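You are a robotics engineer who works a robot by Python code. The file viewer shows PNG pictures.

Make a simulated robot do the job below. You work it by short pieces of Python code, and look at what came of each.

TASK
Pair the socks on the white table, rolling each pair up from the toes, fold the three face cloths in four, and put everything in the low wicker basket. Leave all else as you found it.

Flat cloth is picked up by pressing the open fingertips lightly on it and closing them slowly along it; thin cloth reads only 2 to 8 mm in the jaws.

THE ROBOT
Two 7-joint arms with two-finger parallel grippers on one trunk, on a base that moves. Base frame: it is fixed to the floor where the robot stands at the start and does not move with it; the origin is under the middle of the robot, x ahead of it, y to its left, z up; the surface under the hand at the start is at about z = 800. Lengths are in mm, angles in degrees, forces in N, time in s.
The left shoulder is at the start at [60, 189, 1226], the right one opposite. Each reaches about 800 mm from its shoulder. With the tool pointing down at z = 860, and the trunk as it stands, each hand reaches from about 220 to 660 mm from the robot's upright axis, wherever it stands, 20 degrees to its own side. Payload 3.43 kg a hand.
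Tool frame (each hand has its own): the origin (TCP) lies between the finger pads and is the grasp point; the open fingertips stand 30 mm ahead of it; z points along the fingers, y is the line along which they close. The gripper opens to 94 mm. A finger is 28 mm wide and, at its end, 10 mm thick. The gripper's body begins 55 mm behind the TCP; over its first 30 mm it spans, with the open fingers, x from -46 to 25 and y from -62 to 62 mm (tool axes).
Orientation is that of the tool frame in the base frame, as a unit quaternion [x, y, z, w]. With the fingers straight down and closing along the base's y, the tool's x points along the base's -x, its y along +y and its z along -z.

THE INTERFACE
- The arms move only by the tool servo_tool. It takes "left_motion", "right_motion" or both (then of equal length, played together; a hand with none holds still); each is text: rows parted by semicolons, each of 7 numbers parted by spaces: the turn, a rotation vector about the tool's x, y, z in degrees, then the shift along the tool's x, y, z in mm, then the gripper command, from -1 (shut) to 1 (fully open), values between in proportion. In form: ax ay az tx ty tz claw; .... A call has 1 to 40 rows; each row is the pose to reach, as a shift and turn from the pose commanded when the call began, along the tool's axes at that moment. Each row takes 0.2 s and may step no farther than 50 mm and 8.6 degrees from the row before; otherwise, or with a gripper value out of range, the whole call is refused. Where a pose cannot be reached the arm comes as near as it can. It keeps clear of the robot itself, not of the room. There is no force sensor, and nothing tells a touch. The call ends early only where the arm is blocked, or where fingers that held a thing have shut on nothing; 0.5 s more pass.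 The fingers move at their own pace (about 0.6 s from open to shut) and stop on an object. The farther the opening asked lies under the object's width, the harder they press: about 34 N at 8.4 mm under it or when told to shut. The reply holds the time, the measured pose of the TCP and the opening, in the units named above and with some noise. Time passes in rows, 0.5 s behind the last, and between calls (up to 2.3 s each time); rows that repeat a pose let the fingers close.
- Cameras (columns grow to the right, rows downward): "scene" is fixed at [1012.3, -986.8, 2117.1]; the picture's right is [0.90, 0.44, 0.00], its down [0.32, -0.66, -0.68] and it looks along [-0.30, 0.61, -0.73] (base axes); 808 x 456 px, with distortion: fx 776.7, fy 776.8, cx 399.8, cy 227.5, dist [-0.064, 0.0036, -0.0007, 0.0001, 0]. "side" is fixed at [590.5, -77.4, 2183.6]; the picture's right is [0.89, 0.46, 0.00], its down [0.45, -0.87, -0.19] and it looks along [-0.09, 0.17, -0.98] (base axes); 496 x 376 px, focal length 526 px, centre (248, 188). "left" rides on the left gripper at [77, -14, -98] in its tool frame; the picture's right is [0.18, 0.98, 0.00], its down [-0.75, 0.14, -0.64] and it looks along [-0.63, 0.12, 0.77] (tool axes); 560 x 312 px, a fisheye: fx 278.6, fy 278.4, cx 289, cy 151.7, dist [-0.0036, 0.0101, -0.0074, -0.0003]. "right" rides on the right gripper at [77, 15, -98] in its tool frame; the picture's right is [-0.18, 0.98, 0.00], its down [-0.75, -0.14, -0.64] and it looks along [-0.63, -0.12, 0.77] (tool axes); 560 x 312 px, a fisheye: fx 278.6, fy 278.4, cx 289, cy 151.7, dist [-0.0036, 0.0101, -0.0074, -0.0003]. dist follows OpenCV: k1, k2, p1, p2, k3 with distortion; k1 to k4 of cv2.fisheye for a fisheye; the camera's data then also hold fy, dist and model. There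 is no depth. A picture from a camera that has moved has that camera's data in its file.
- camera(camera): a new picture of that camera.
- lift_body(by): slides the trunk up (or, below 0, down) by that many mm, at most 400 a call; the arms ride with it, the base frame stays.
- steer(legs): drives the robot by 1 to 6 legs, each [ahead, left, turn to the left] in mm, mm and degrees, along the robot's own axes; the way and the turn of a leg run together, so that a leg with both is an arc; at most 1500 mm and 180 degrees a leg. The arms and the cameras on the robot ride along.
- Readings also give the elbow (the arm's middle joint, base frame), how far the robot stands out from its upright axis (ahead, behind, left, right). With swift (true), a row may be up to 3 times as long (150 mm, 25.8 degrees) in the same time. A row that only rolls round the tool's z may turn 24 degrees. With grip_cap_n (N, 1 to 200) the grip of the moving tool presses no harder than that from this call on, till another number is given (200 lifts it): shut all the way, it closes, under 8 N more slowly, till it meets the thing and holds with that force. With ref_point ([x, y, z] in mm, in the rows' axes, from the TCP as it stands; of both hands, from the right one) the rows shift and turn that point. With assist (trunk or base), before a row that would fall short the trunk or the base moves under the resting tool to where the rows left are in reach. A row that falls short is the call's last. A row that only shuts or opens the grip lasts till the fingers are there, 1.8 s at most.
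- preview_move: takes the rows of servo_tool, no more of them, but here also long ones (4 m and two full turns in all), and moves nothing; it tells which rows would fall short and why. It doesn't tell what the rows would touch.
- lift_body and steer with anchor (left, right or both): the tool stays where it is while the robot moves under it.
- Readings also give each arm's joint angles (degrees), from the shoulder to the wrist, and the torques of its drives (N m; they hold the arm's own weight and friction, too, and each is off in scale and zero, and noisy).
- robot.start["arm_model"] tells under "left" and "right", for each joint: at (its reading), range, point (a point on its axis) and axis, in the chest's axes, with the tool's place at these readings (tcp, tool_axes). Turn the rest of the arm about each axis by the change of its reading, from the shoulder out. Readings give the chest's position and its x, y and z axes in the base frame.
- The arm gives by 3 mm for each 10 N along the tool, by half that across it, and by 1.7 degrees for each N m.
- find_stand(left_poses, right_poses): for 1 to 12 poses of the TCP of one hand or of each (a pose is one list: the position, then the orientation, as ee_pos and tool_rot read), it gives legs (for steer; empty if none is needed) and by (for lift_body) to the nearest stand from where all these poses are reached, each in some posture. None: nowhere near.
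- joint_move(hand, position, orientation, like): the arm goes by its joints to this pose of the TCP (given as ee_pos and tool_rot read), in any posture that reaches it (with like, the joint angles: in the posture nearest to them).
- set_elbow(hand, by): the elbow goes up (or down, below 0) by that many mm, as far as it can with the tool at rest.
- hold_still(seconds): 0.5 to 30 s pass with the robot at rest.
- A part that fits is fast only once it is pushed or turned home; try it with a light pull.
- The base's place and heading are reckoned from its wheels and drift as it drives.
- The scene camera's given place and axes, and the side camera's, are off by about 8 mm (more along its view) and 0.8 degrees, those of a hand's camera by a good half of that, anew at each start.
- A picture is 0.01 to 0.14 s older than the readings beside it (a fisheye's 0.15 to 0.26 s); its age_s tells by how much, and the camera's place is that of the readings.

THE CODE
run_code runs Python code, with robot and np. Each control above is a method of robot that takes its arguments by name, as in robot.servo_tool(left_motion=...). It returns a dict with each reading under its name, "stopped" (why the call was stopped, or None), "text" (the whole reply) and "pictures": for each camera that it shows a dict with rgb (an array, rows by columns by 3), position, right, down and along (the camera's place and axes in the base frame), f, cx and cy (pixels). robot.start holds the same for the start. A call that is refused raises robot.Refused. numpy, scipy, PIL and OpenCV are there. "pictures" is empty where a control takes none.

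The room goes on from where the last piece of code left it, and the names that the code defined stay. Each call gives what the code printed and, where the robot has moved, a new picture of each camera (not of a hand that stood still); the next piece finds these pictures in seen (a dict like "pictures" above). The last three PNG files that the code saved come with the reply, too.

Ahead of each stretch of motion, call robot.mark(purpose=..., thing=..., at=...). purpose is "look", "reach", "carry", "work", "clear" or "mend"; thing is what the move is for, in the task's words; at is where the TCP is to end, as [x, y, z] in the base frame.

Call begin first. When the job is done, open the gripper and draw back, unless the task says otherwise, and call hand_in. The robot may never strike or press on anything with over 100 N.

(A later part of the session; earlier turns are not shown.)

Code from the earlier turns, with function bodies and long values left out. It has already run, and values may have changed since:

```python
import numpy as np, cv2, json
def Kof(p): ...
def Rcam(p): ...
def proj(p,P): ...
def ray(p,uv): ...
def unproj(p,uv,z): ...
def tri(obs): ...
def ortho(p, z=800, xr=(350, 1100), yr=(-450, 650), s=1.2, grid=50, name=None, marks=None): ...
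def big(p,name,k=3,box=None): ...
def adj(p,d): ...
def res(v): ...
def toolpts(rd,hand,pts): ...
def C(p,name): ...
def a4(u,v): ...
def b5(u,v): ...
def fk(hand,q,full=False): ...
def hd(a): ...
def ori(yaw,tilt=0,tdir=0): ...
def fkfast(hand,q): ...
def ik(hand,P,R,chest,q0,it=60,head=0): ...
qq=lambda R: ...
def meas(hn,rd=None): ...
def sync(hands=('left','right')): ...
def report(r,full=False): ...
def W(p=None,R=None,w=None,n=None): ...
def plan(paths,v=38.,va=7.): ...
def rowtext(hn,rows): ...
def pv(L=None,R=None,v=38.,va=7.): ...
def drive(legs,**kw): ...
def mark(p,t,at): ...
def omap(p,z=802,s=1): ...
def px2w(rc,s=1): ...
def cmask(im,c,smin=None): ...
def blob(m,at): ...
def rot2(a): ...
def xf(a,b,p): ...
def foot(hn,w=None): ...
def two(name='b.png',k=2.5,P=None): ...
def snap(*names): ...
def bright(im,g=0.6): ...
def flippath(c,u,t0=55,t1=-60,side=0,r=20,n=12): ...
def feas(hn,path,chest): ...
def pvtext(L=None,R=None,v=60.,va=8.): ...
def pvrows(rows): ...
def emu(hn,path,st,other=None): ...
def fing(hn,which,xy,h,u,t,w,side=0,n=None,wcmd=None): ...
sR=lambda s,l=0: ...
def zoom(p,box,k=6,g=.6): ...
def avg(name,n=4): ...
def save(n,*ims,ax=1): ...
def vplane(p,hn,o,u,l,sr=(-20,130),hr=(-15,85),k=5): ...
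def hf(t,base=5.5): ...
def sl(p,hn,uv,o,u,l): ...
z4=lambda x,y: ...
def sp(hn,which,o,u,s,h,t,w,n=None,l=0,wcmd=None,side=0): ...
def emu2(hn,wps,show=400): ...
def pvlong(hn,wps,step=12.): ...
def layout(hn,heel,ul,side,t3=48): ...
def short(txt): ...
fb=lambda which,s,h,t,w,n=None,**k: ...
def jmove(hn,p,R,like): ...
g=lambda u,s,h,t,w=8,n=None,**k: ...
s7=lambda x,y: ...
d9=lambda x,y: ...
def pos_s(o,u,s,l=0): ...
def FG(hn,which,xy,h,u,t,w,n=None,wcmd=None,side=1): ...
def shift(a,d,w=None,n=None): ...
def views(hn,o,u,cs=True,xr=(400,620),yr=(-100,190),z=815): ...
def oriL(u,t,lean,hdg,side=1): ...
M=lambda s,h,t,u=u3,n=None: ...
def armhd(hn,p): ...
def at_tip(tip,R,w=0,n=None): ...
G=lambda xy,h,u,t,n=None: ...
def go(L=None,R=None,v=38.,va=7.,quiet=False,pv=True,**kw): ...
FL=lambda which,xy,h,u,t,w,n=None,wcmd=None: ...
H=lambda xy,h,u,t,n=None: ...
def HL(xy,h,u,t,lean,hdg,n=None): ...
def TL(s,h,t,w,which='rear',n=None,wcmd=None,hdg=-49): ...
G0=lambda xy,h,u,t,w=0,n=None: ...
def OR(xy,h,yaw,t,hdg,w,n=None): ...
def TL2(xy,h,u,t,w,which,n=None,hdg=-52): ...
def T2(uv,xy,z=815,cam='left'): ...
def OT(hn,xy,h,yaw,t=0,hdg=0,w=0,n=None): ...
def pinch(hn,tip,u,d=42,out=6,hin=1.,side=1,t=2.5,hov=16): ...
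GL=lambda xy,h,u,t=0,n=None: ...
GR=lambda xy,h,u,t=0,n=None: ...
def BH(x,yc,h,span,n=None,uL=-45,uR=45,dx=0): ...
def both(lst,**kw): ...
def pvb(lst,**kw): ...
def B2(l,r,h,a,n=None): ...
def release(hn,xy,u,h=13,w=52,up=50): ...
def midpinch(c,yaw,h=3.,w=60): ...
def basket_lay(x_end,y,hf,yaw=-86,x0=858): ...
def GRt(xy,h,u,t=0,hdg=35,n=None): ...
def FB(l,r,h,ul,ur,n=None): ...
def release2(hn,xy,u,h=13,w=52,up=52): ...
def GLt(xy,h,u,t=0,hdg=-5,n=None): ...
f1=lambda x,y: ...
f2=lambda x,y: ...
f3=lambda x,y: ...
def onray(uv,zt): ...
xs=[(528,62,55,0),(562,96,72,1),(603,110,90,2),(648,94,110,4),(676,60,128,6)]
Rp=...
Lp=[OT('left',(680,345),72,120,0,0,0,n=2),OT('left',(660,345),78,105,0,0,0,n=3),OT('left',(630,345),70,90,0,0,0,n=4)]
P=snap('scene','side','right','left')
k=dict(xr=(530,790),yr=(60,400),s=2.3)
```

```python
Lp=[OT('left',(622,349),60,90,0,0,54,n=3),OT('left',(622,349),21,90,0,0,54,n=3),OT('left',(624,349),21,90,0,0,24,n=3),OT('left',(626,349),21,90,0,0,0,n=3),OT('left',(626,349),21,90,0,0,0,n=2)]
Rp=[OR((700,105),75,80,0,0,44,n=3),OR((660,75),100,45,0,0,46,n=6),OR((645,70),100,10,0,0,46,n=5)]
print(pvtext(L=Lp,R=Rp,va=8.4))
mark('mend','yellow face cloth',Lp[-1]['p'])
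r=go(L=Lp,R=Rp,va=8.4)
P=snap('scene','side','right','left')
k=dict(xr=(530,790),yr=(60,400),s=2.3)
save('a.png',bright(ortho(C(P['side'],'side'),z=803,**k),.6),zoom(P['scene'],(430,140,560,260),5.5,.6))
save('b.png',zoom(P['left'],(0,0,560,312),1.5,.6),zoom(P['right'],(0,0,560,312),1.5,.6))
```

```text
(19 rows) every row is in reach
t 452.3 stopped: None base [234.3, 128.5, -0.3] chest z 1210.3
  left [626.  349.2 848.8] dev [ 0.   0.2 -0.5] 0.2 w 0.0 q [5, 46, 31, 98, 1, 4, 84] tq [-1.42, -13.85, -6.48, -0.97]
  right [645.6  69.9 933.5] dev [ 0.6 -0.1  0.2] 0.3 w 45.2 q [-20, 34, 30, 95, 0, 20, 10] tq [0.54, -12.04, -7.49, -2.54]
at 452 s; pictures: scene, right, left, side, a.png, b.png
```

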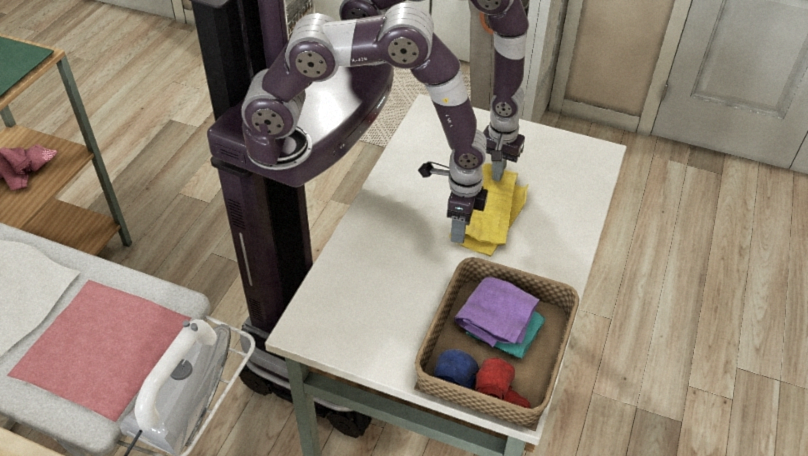

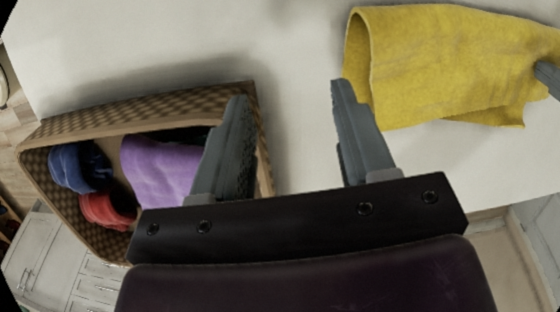

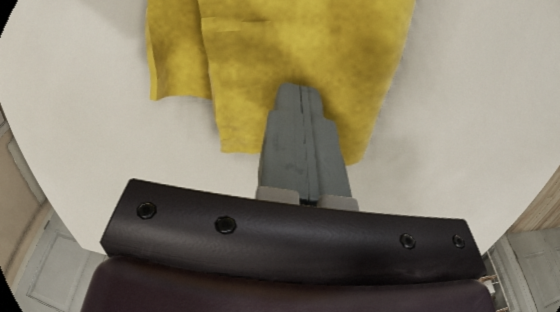

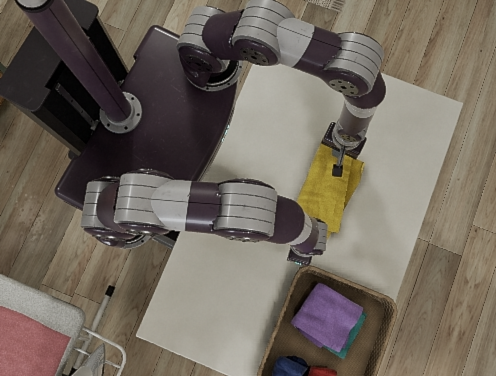

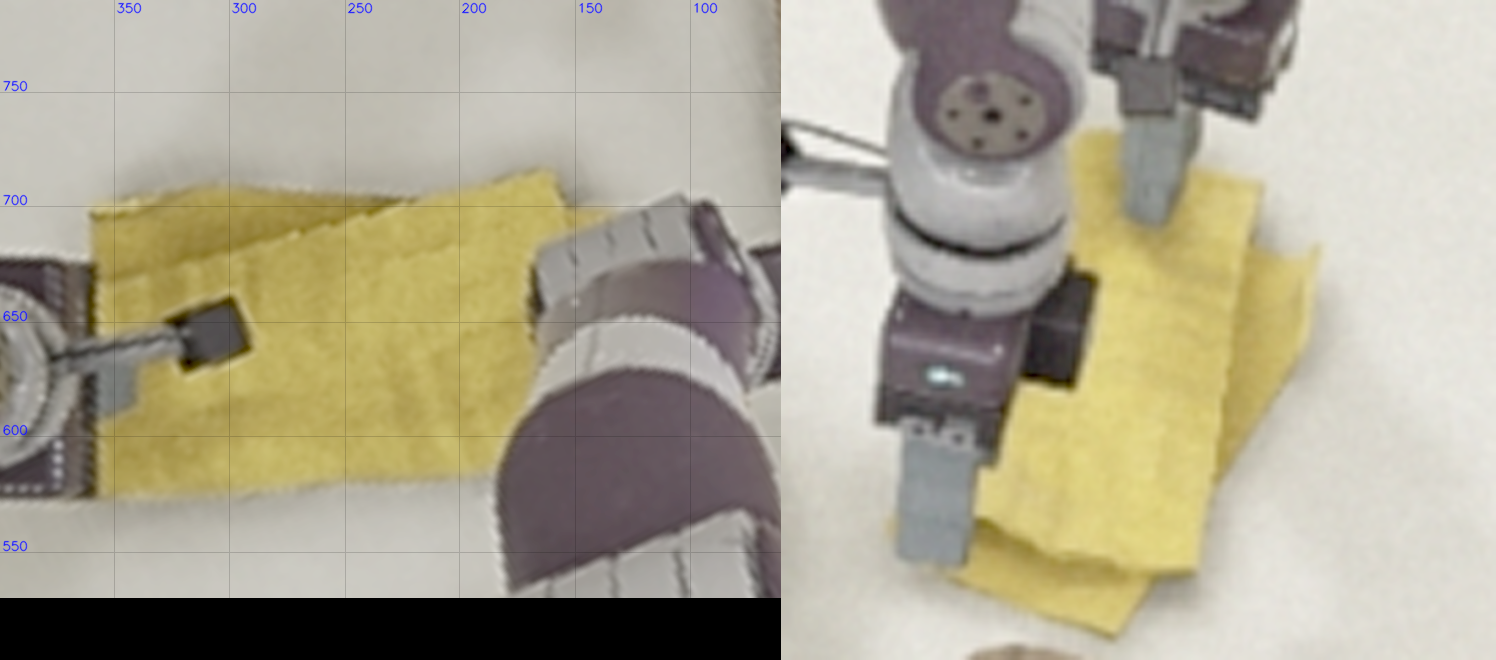

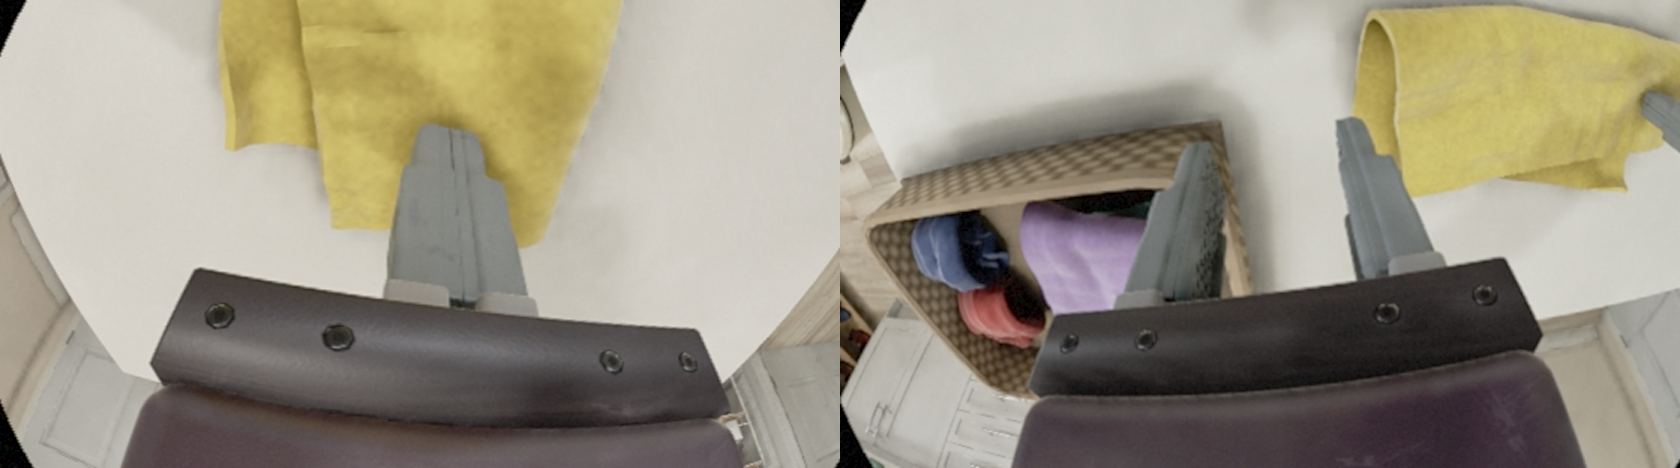

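```python
Lp=[OT('left',(632,358),48,100,0,0,14,n=2),FG('left','front',(650,372),48,-110,2.5,34,n=7)]
print(pvtext(L=Lp,va=8.4))
mark('mend','yellow face cloth',Lp[-1]['p'])
r=go(L=Lp,va=8.4)
P={n:avg(n,3) for n in('scene','side','left','right')}
k=dict(xr=(550,750),yr=(90,430),s=2.4,grid=20)
save('a.png',bright(ortho(C(P['side'],'side'),z=803,**k),.6),bright(ortho(C(P['scene'],'scene'),z=803,**k),.6))
save('b.png',zoom(P['left'],(0,0,560,312),1.5,.6),zoom(P['right'],(0,0,560,312),1.5,.6))
save('c.png',bright(ortho(P['left'],z=802,marks=foot('left'),**k),.6),bright(ortho(P['right'],z=807,marks=foot('right'),**k),.6))
```

```text
(10 rows) every row is in reach
t 454.9 stopped: None base [234.3, 128.5, -0.3] chest z 1210.3
  left [656.9 390.  874.9] dev [ 0.6  0.8 -0.6] 0.4 w 33.9 q [12, 47, 25, 95, 8, 15, 140] tq [-1.34, -14.63, -7.07, -1.6]
  right [645.6  70.1 933.5] dev [0.6 0.1 0.2] 0.3 w 45.2 q [-20, 34, 30, 95, 0, 20, 10] tq [0.5, -12.61, -7.7, -2.8]
at 455 s; pictures: scene, left, side, a.png, b.png, c.png
```

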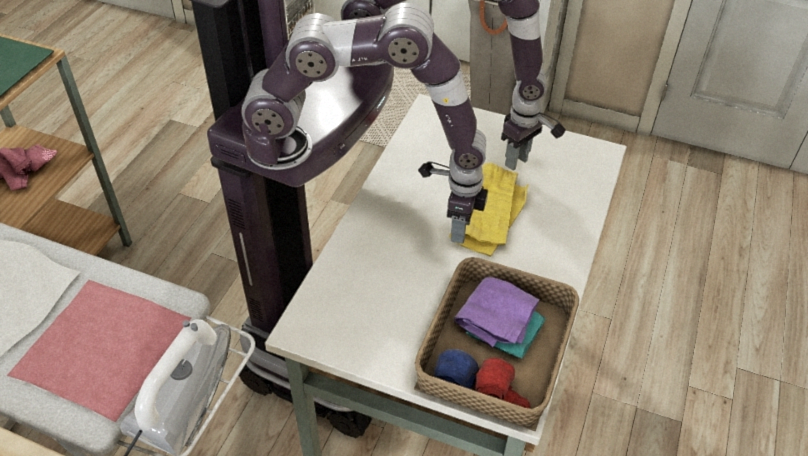

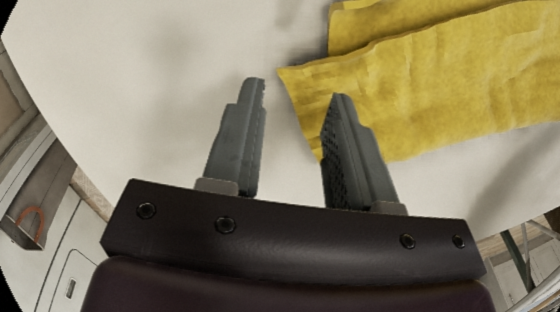

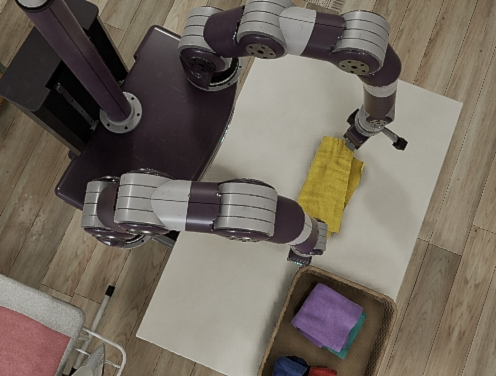

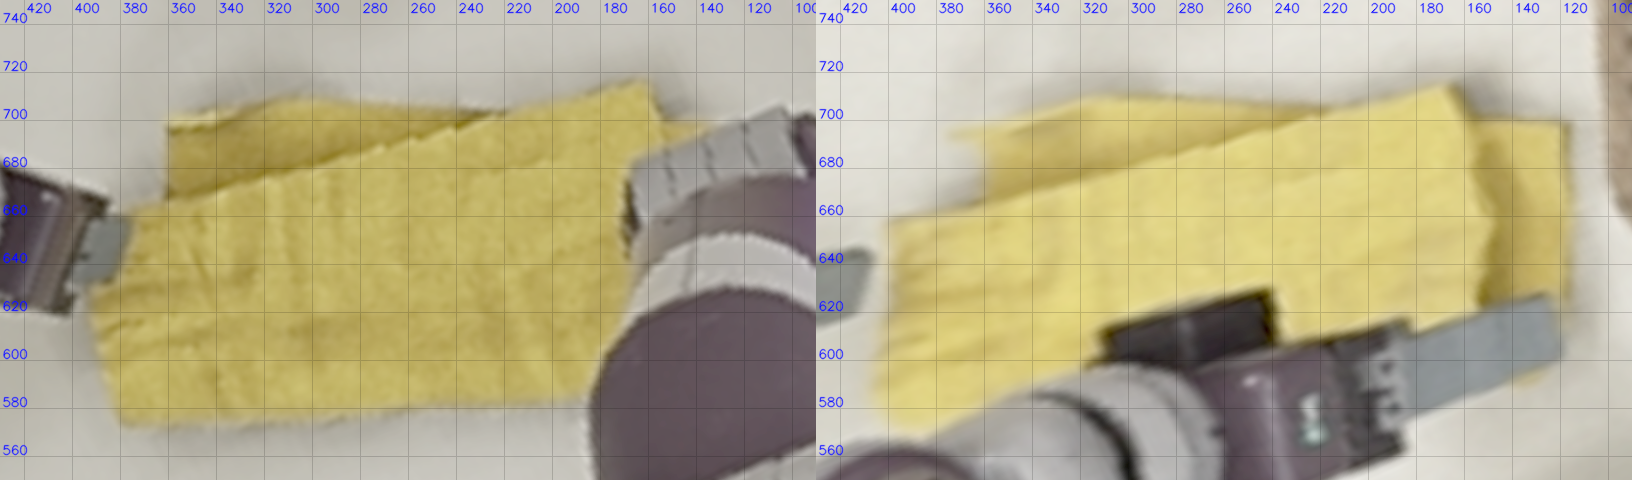

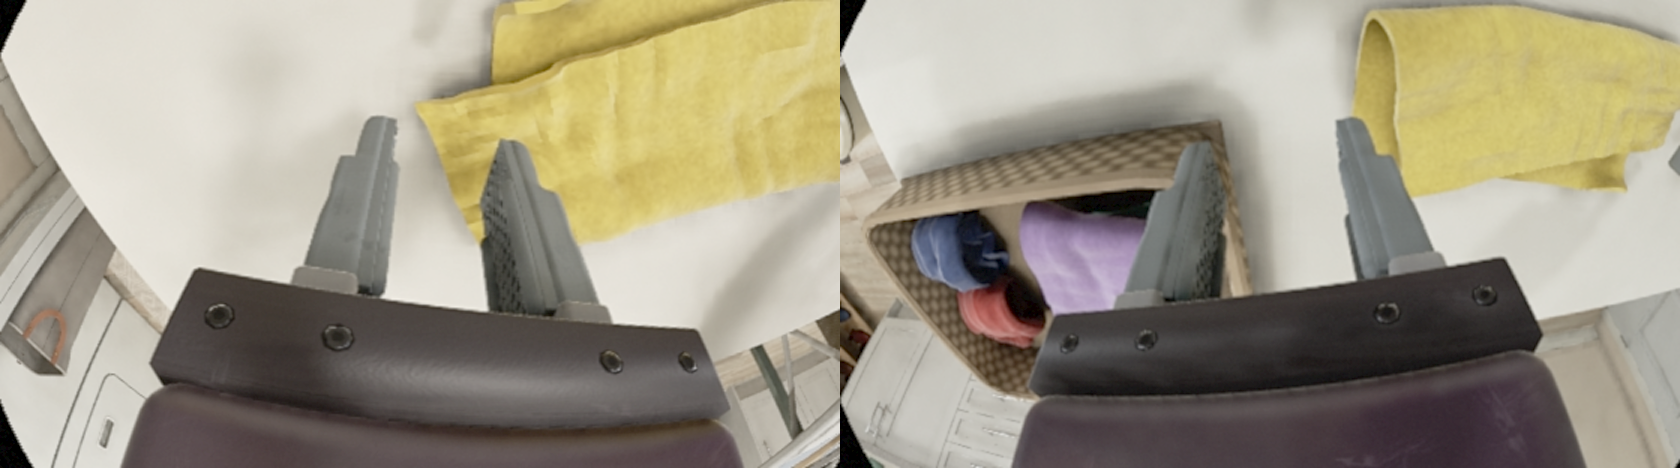

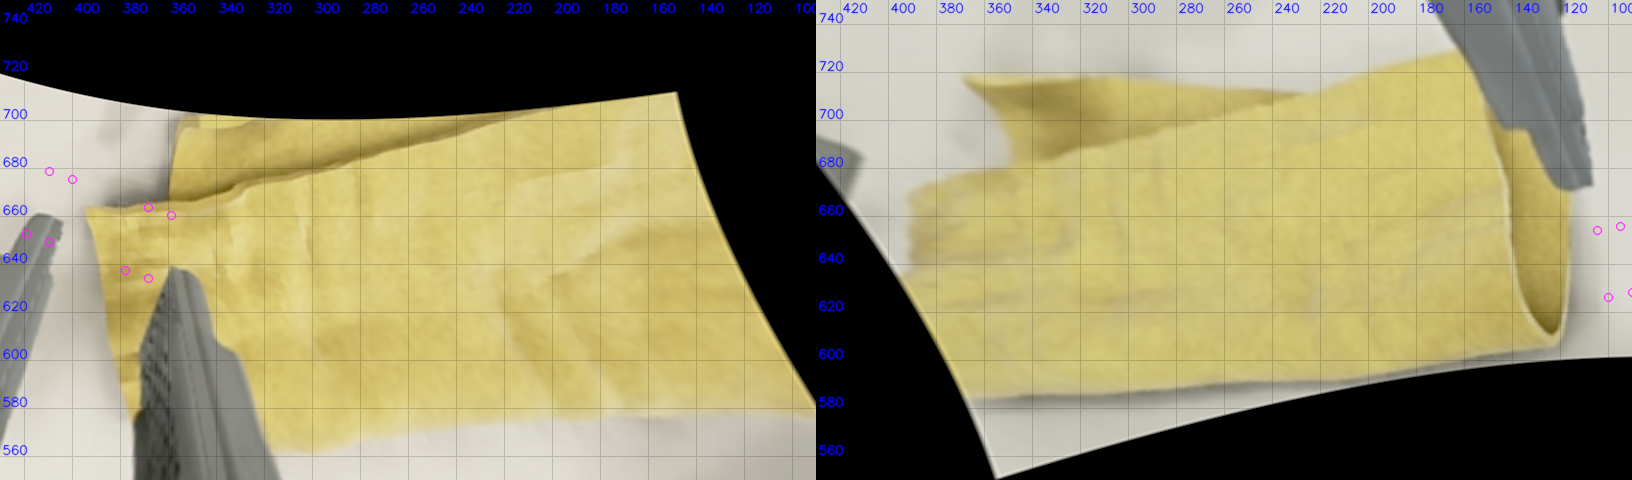

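```python
u=-100; tipY=pos_s(np.array([650,367.]),u,-24)
path=pinch('left',tipY,u,d=24,out=9,hin=2.2,hov=24)
mark('mend','yellow face cloth',path[-1]['p'])
r=go(L=path,grip_cap_n=12)
P=snap('left')
save('b.png',zoom(P['left'],(100,0,500,230),3,.6))
```

```text
t 458.7 stopped: None base [234.3, 128.5, -0.3] chest z 1210.3
  left [651.8 370.6 832.9] dev [1.2 0.3 3.3] 0.4 w 3.5 q [10, 52, 28, 92, 16, 9, 145] tq [-1.78, -10.24, -3.98, -0.87]
  right [645.2  69.8 933.7] dev [ 0.2 -0.2  0.4] 0.2 w 45.2 q [-20, 34, 30, 95, 0, 20, 10] tq [0.44, -12.55, -7.32, -3.03]
at 459 s; pictures: scene, left, side, b.png
```

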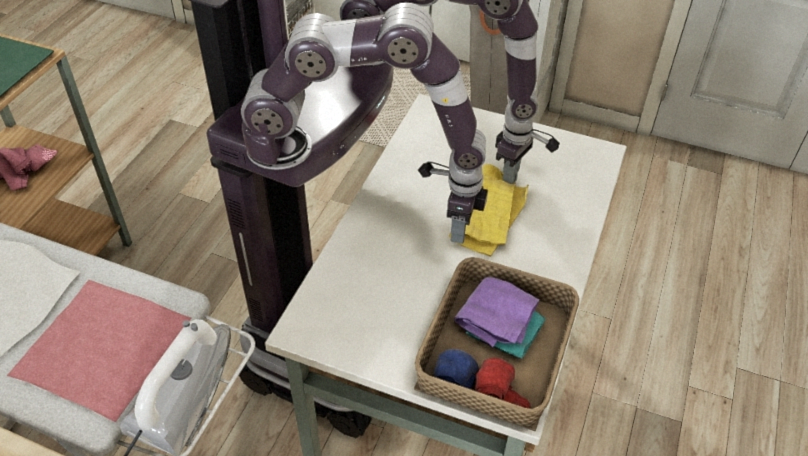

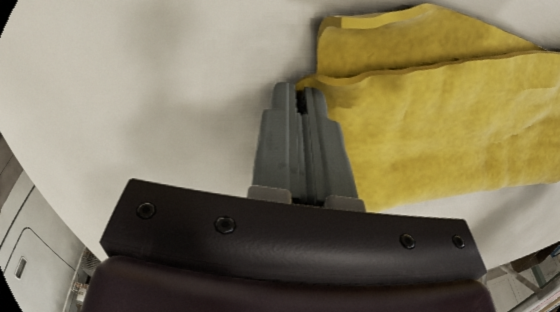

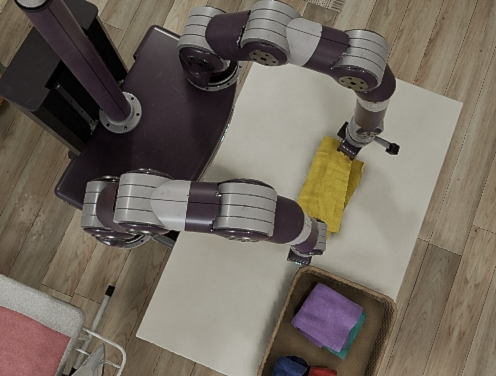

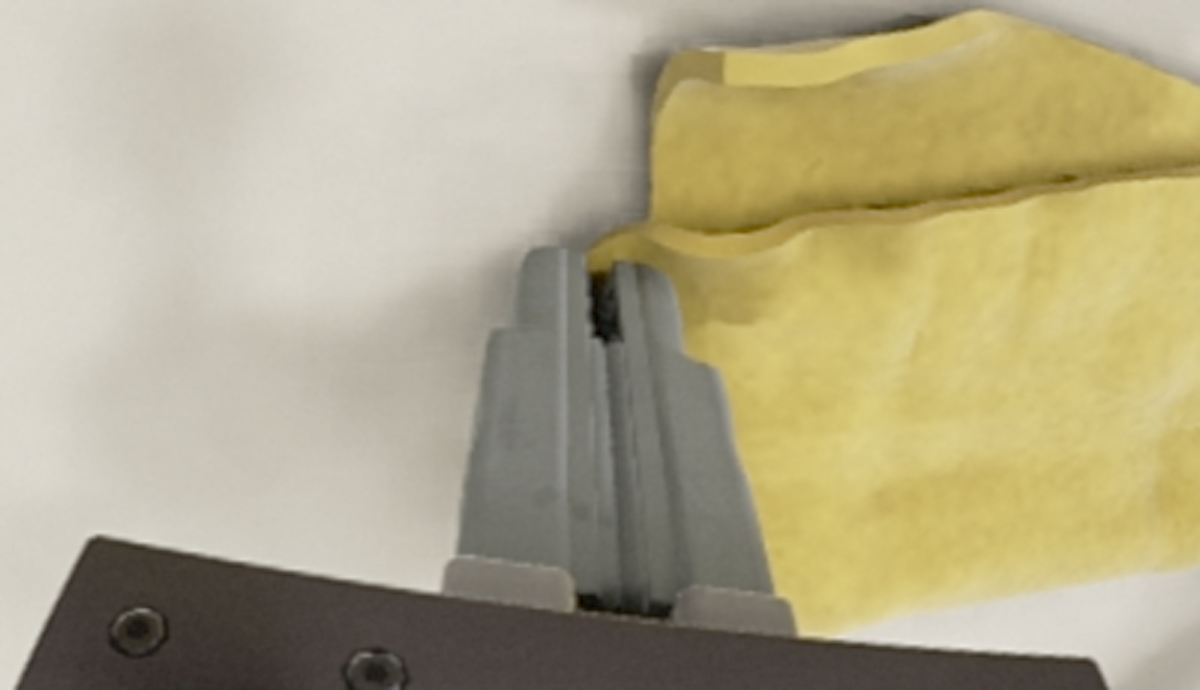

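```python
Lp=[GL((655,367),20,-101,n=2),GL((677,348),27,-106,n=2),GL((693,335),17,-110,n=3)]
mark('mend','yellow face cloth',Lp[-1]['p'])
r=go(L=Lp)
P={n:avg(n,3) for n in('scene','side','left','right')}
k=dict(xr=(550,750),yr=(90,430),s=2.4,grid=20)
save('a.png',bright(ortho(C(P['side'],'side'),z=803,**k),.6),bright(ortho(C(P['scene'],'scene'),z=803,**k),.6))
save('b.png',zoom(P['left'],(0,0,560,312),1.5,.6),zoom(P['right'],(0,0,560,312),1.5,.6))
save('c.png',bright(ortho(P['left'],z=802,marks=foot('left'),**k),.6),bright(ortho(P['right'],z=807,marks=foot('right'),**k),.6))
```

```text
t 460.6 stopped: None base [234.3, 128.5, -0.3] chest z 1210.2
  left [693.5 335.7 845.1] dev [ 0.5  0.7 -0.2] 0.4 w 2.9 q [2, 56, 20, 89, 0, 15, 158] tq [-1.26, -15.56, -7.12, -1.42]
  right [645.6  69.8 933.6] dev [ 0.6 -0.2  0.3] 0.2 w 45.2 q [-20, 34, 30, 95, 0, 20, 10] tq [0.29, -12.45, -7.54, -2.8]
at 461 s; pictures: scene, left, side, a.png, b.png, c.png
```

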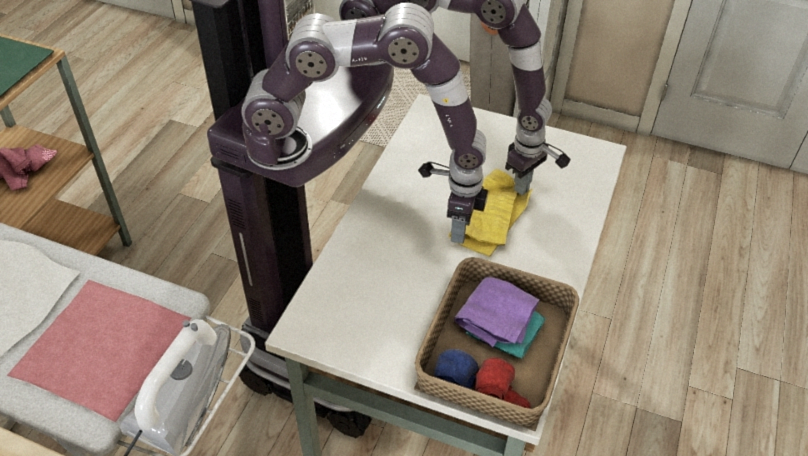

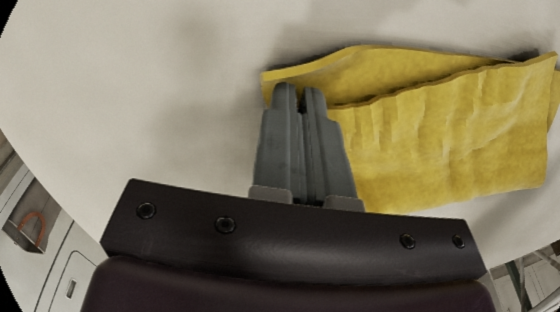

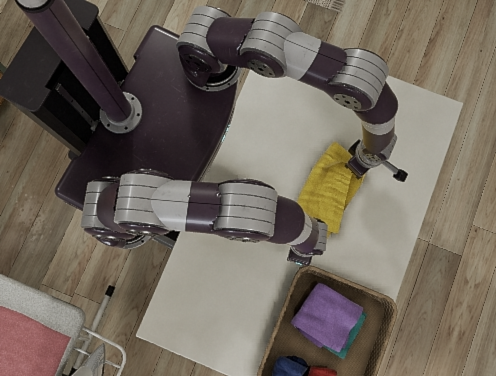

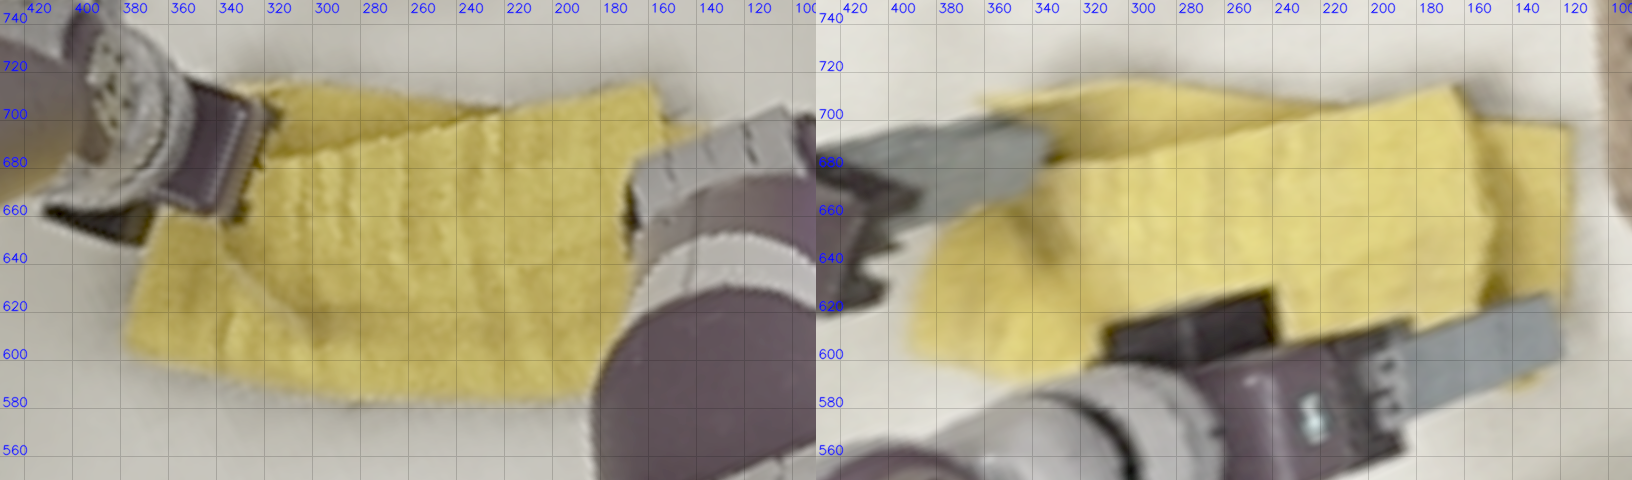

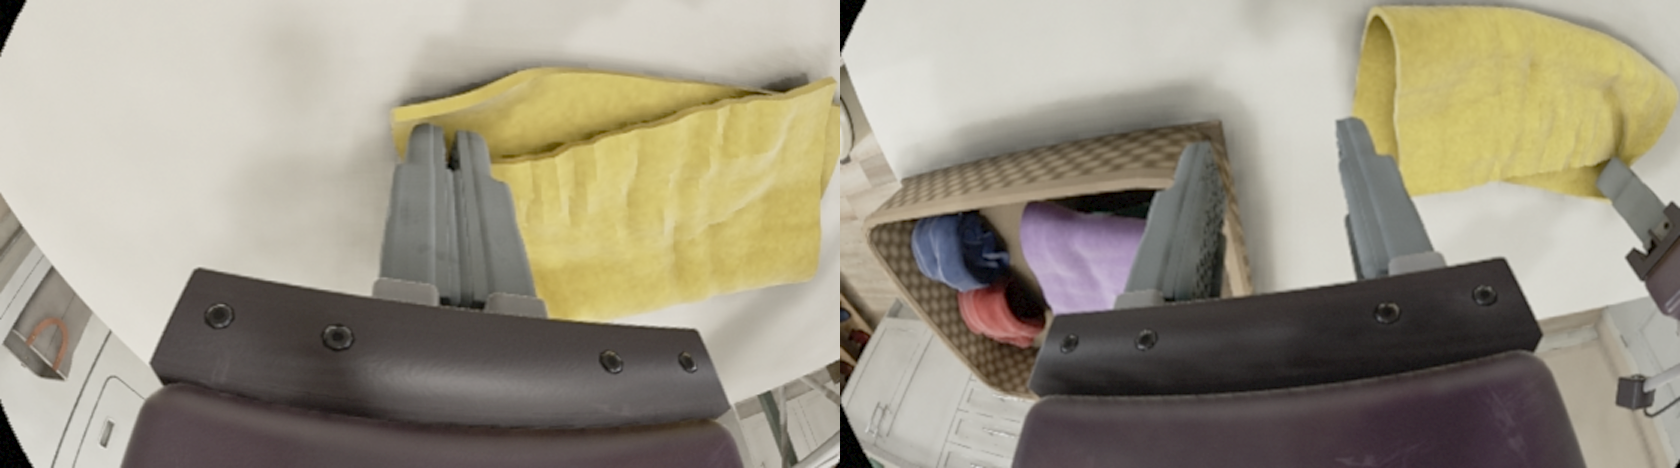

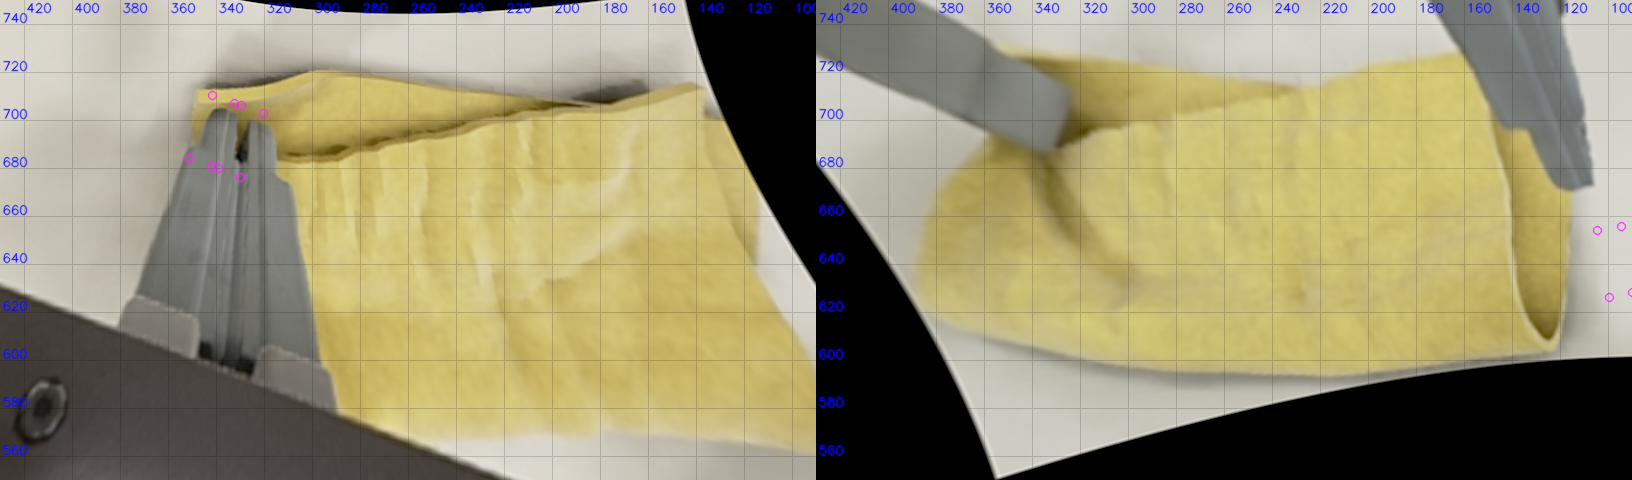

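```python
Rp=[OR((680,120),85,45,0,0,42,n=5),FG('right','front',(696,171),42,180,8,36,n=6)]
print(pvtext(R=Rp,va=8.4))
mark('mend','yellow face cloth',Rp[-1]['p'])
r=go(R=Rp,va=8.4)
P={n:avg(n,3) for n in('right',)}
k=dict(xr=(640,760),yr=(100,240),s=5,grid=10)
save('a.png',bright(ortho(P['right'],z=808,marks=foot('right'),**k),.6),zoom(P['right'],(150,0,450,200),3,.6))
```

```text
(11 rows) every row is in reach
t 463.2 stopped: None base [234.3, 128.5, -0.3] chest z 1210.2
  left [693.5 336.  845. ] dev [ 0.5  1.  -0.3] 0.4 w 2.9 q [2, 56, 20, 89, 0, 15, 158] tq [-1.4, -14.76, -7.44, -2.08]
  right [718.4 170.8 872.5] dev [ 0.4 -0.2 -0. ] 0.3 w 36.2 q [-27, 66, 16, 59, 5, 47, -67] tq [0.97, -17.18, -8.26, -3.86]
at 463 s; pictures: scene, right, side, a.png
```

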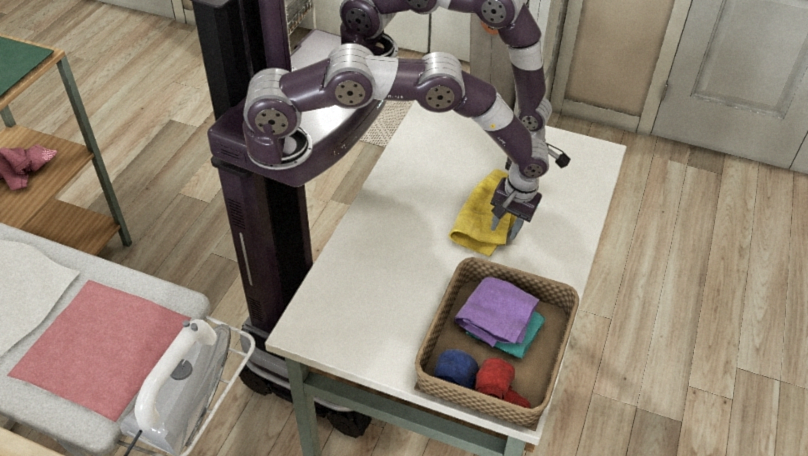

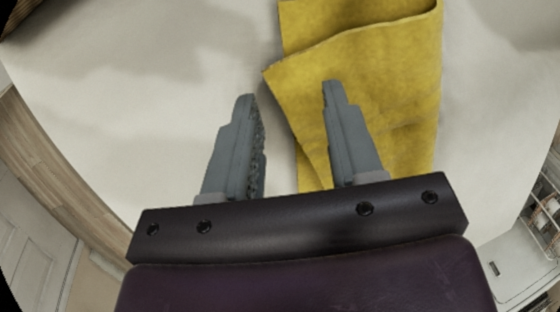

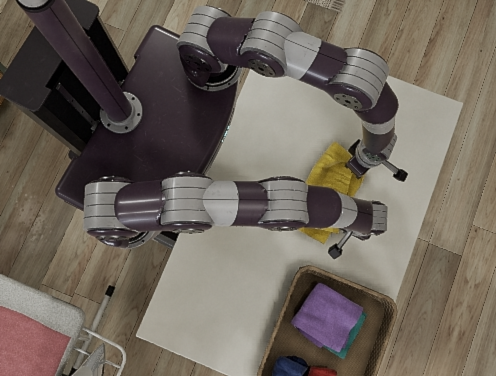

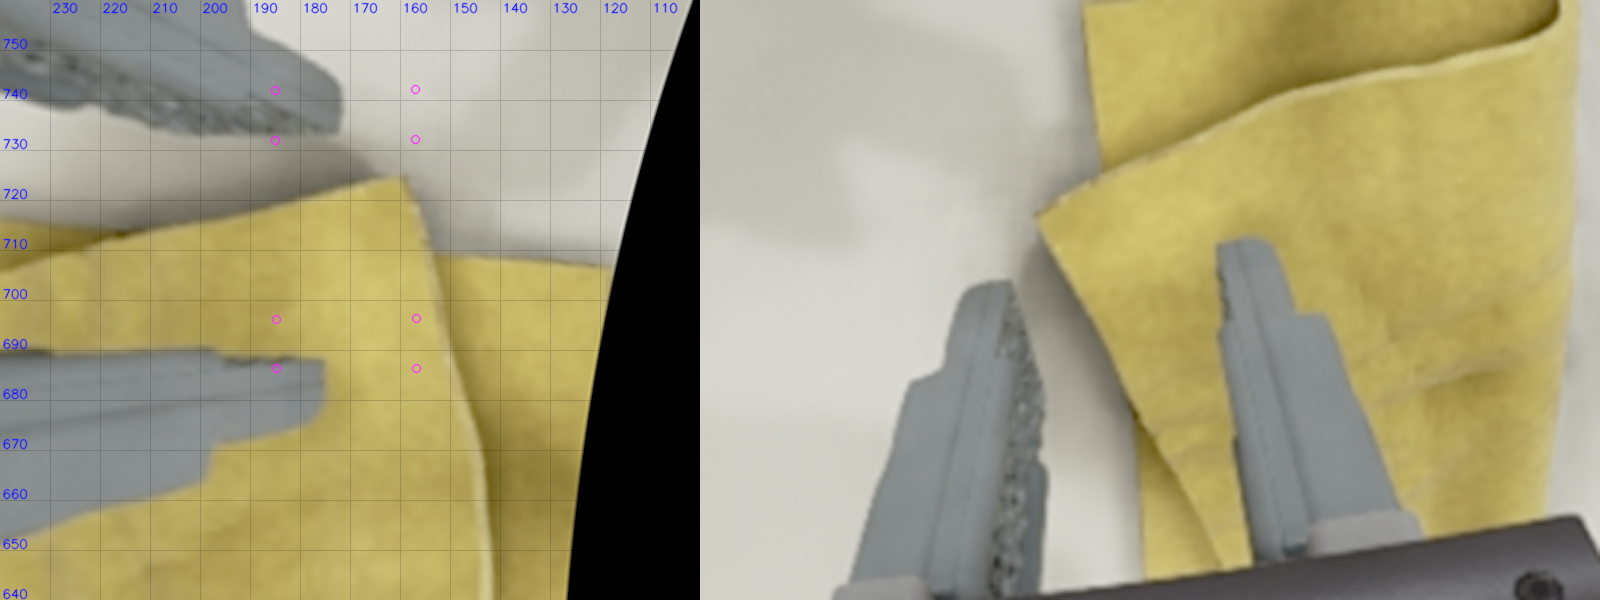

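```python
f=(699,168); F=lambda h,w_,n,wc=None: FG('right','front',f,h,180,8,w_,n=n,wcmd=wc)
Rp=[F(20,34,2),F(6,34,3),F(6,22,2),F(6.3,10,3),F(6.3,4,2,0),F(6.3,4,1,0)]
print(pvtext(R=Rp))
mark('mend','yellow face cloth',Rp[-1]['p'])
r=go(R=Rp,grip_cap_n=12)
P={n:avg(n,2) for n in('right',)}
save('a.png',zoom(P['right'],(150,0,450,200),4,.6))
```

```text
(13 rows) every row is in reach
t 466.1 stopped: None base [234.3, 128.5, -0.3] chest z 1210.3
  left [693.3 336.  845.1] dev [ 0.3  1.  -0.2] 0.3 w 2.9 q [2, 56, 20, 89, 0, 15, 158] tq [-1.35, -14.48, -7.62, -1.83]
  right [706.5 168.7 840.6] dev [1.3 0.7 1.6] 0.3 w 4.9 q [-27, 69, 17, 58, 5, 43, -67] tq [0.0, -14.47, -7.3, -2.69]
at 466 s; pictures: scene, right, side, a.png
```

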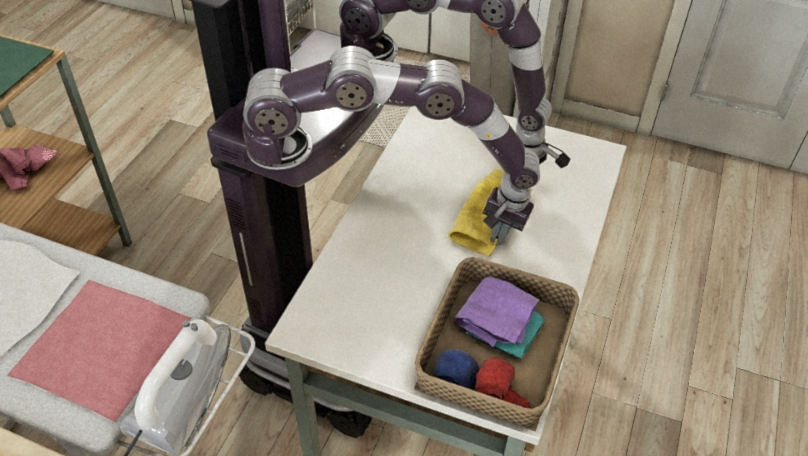

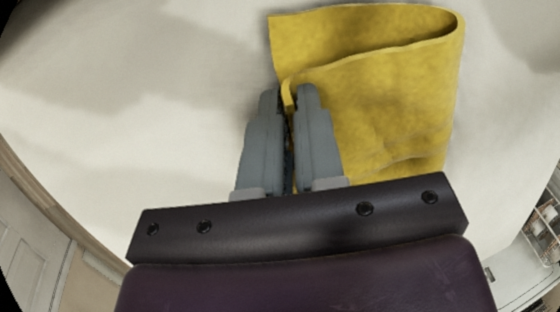

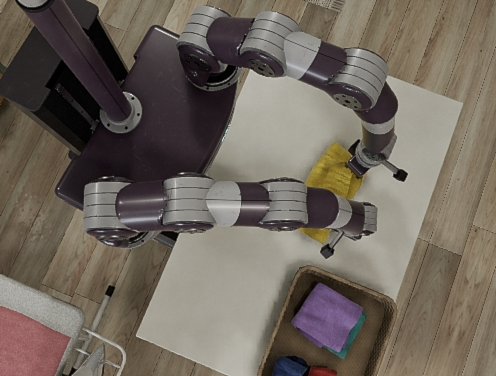

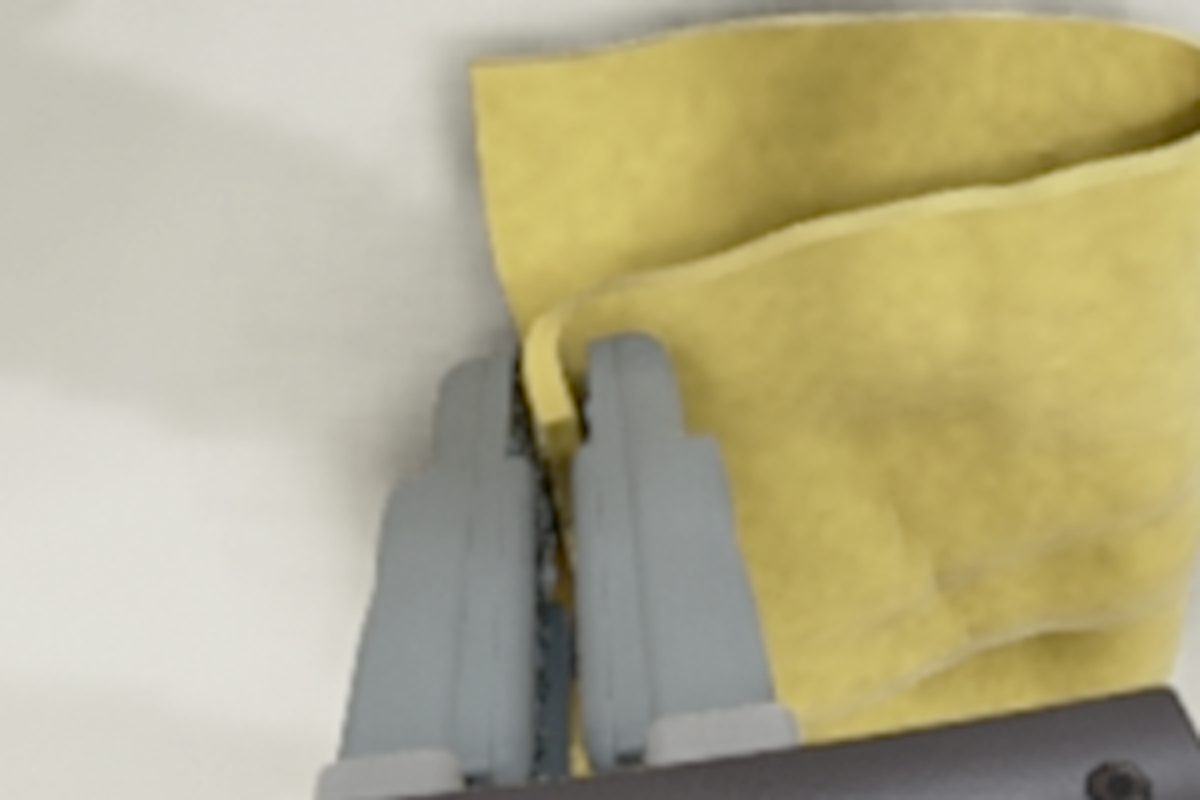

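```python
Rp=[OR((701,166),20,89,0,0,0,n=2),OR((693,150),28,83,0,0,0,n=2),OR((686,134),18,77,0,0,0,n=3)]
Lp=[GL((694,336),24,-110,n=2),GL((704,340),28,-110,n=2),GL((713,343),20,-110,n=3)]
print(pvtext(L=Lp,R=Rp))
mark('mend','yellow face cloth',Rp[-1]['p'])
r=go(L=Lp,R=Rp)
P={n:avg(n,3) for n in('scene','side','left','right')}
k=dict(xr=(550,750),yr=(90,430),s=2.4,grid=20)
save('a.png',bright(ortho(C(P['side'],'side'),z=803,**k),.6),bright(ortho(C(P['scene'],'scene'),z=803,**k),.6))
save('b.png',zoom(P['left'],(0,0,560,312),1.5,.6),zoom(P['right'],(0,0,560,312),1.5,.6))
save('c.png',bright(ortho(P['left'],z=802,marks=foot('left'),**k),.6),bright(ortho(P['right'],z=807,marks=foot('right'),**k),.6))
```

```text
(7 rows) every row is in reach
t 467.9 stopped: None base [234.3, 128.5, -0.3] chest z 1210.2
  left [713.9 343.6 847.7] dev [ 0.9  0.6 -0.6] 0.3 w 2.9 q [3, 58, 17, 85, 0, 19, 157] tq [-2.3, -16.17, -8.07, -2.71]
  right [686.4 133.8 851.4] dev [ 0.4 -0.2  0.1] 0.3 w 3.2 q [-26, 55, 27, 74, 0, 24, -52] tq [0.65, -15.15, -7.99, -2.81]
at 468 s; pictures: scene, right, left, side, a.png, b.png, c.png
```

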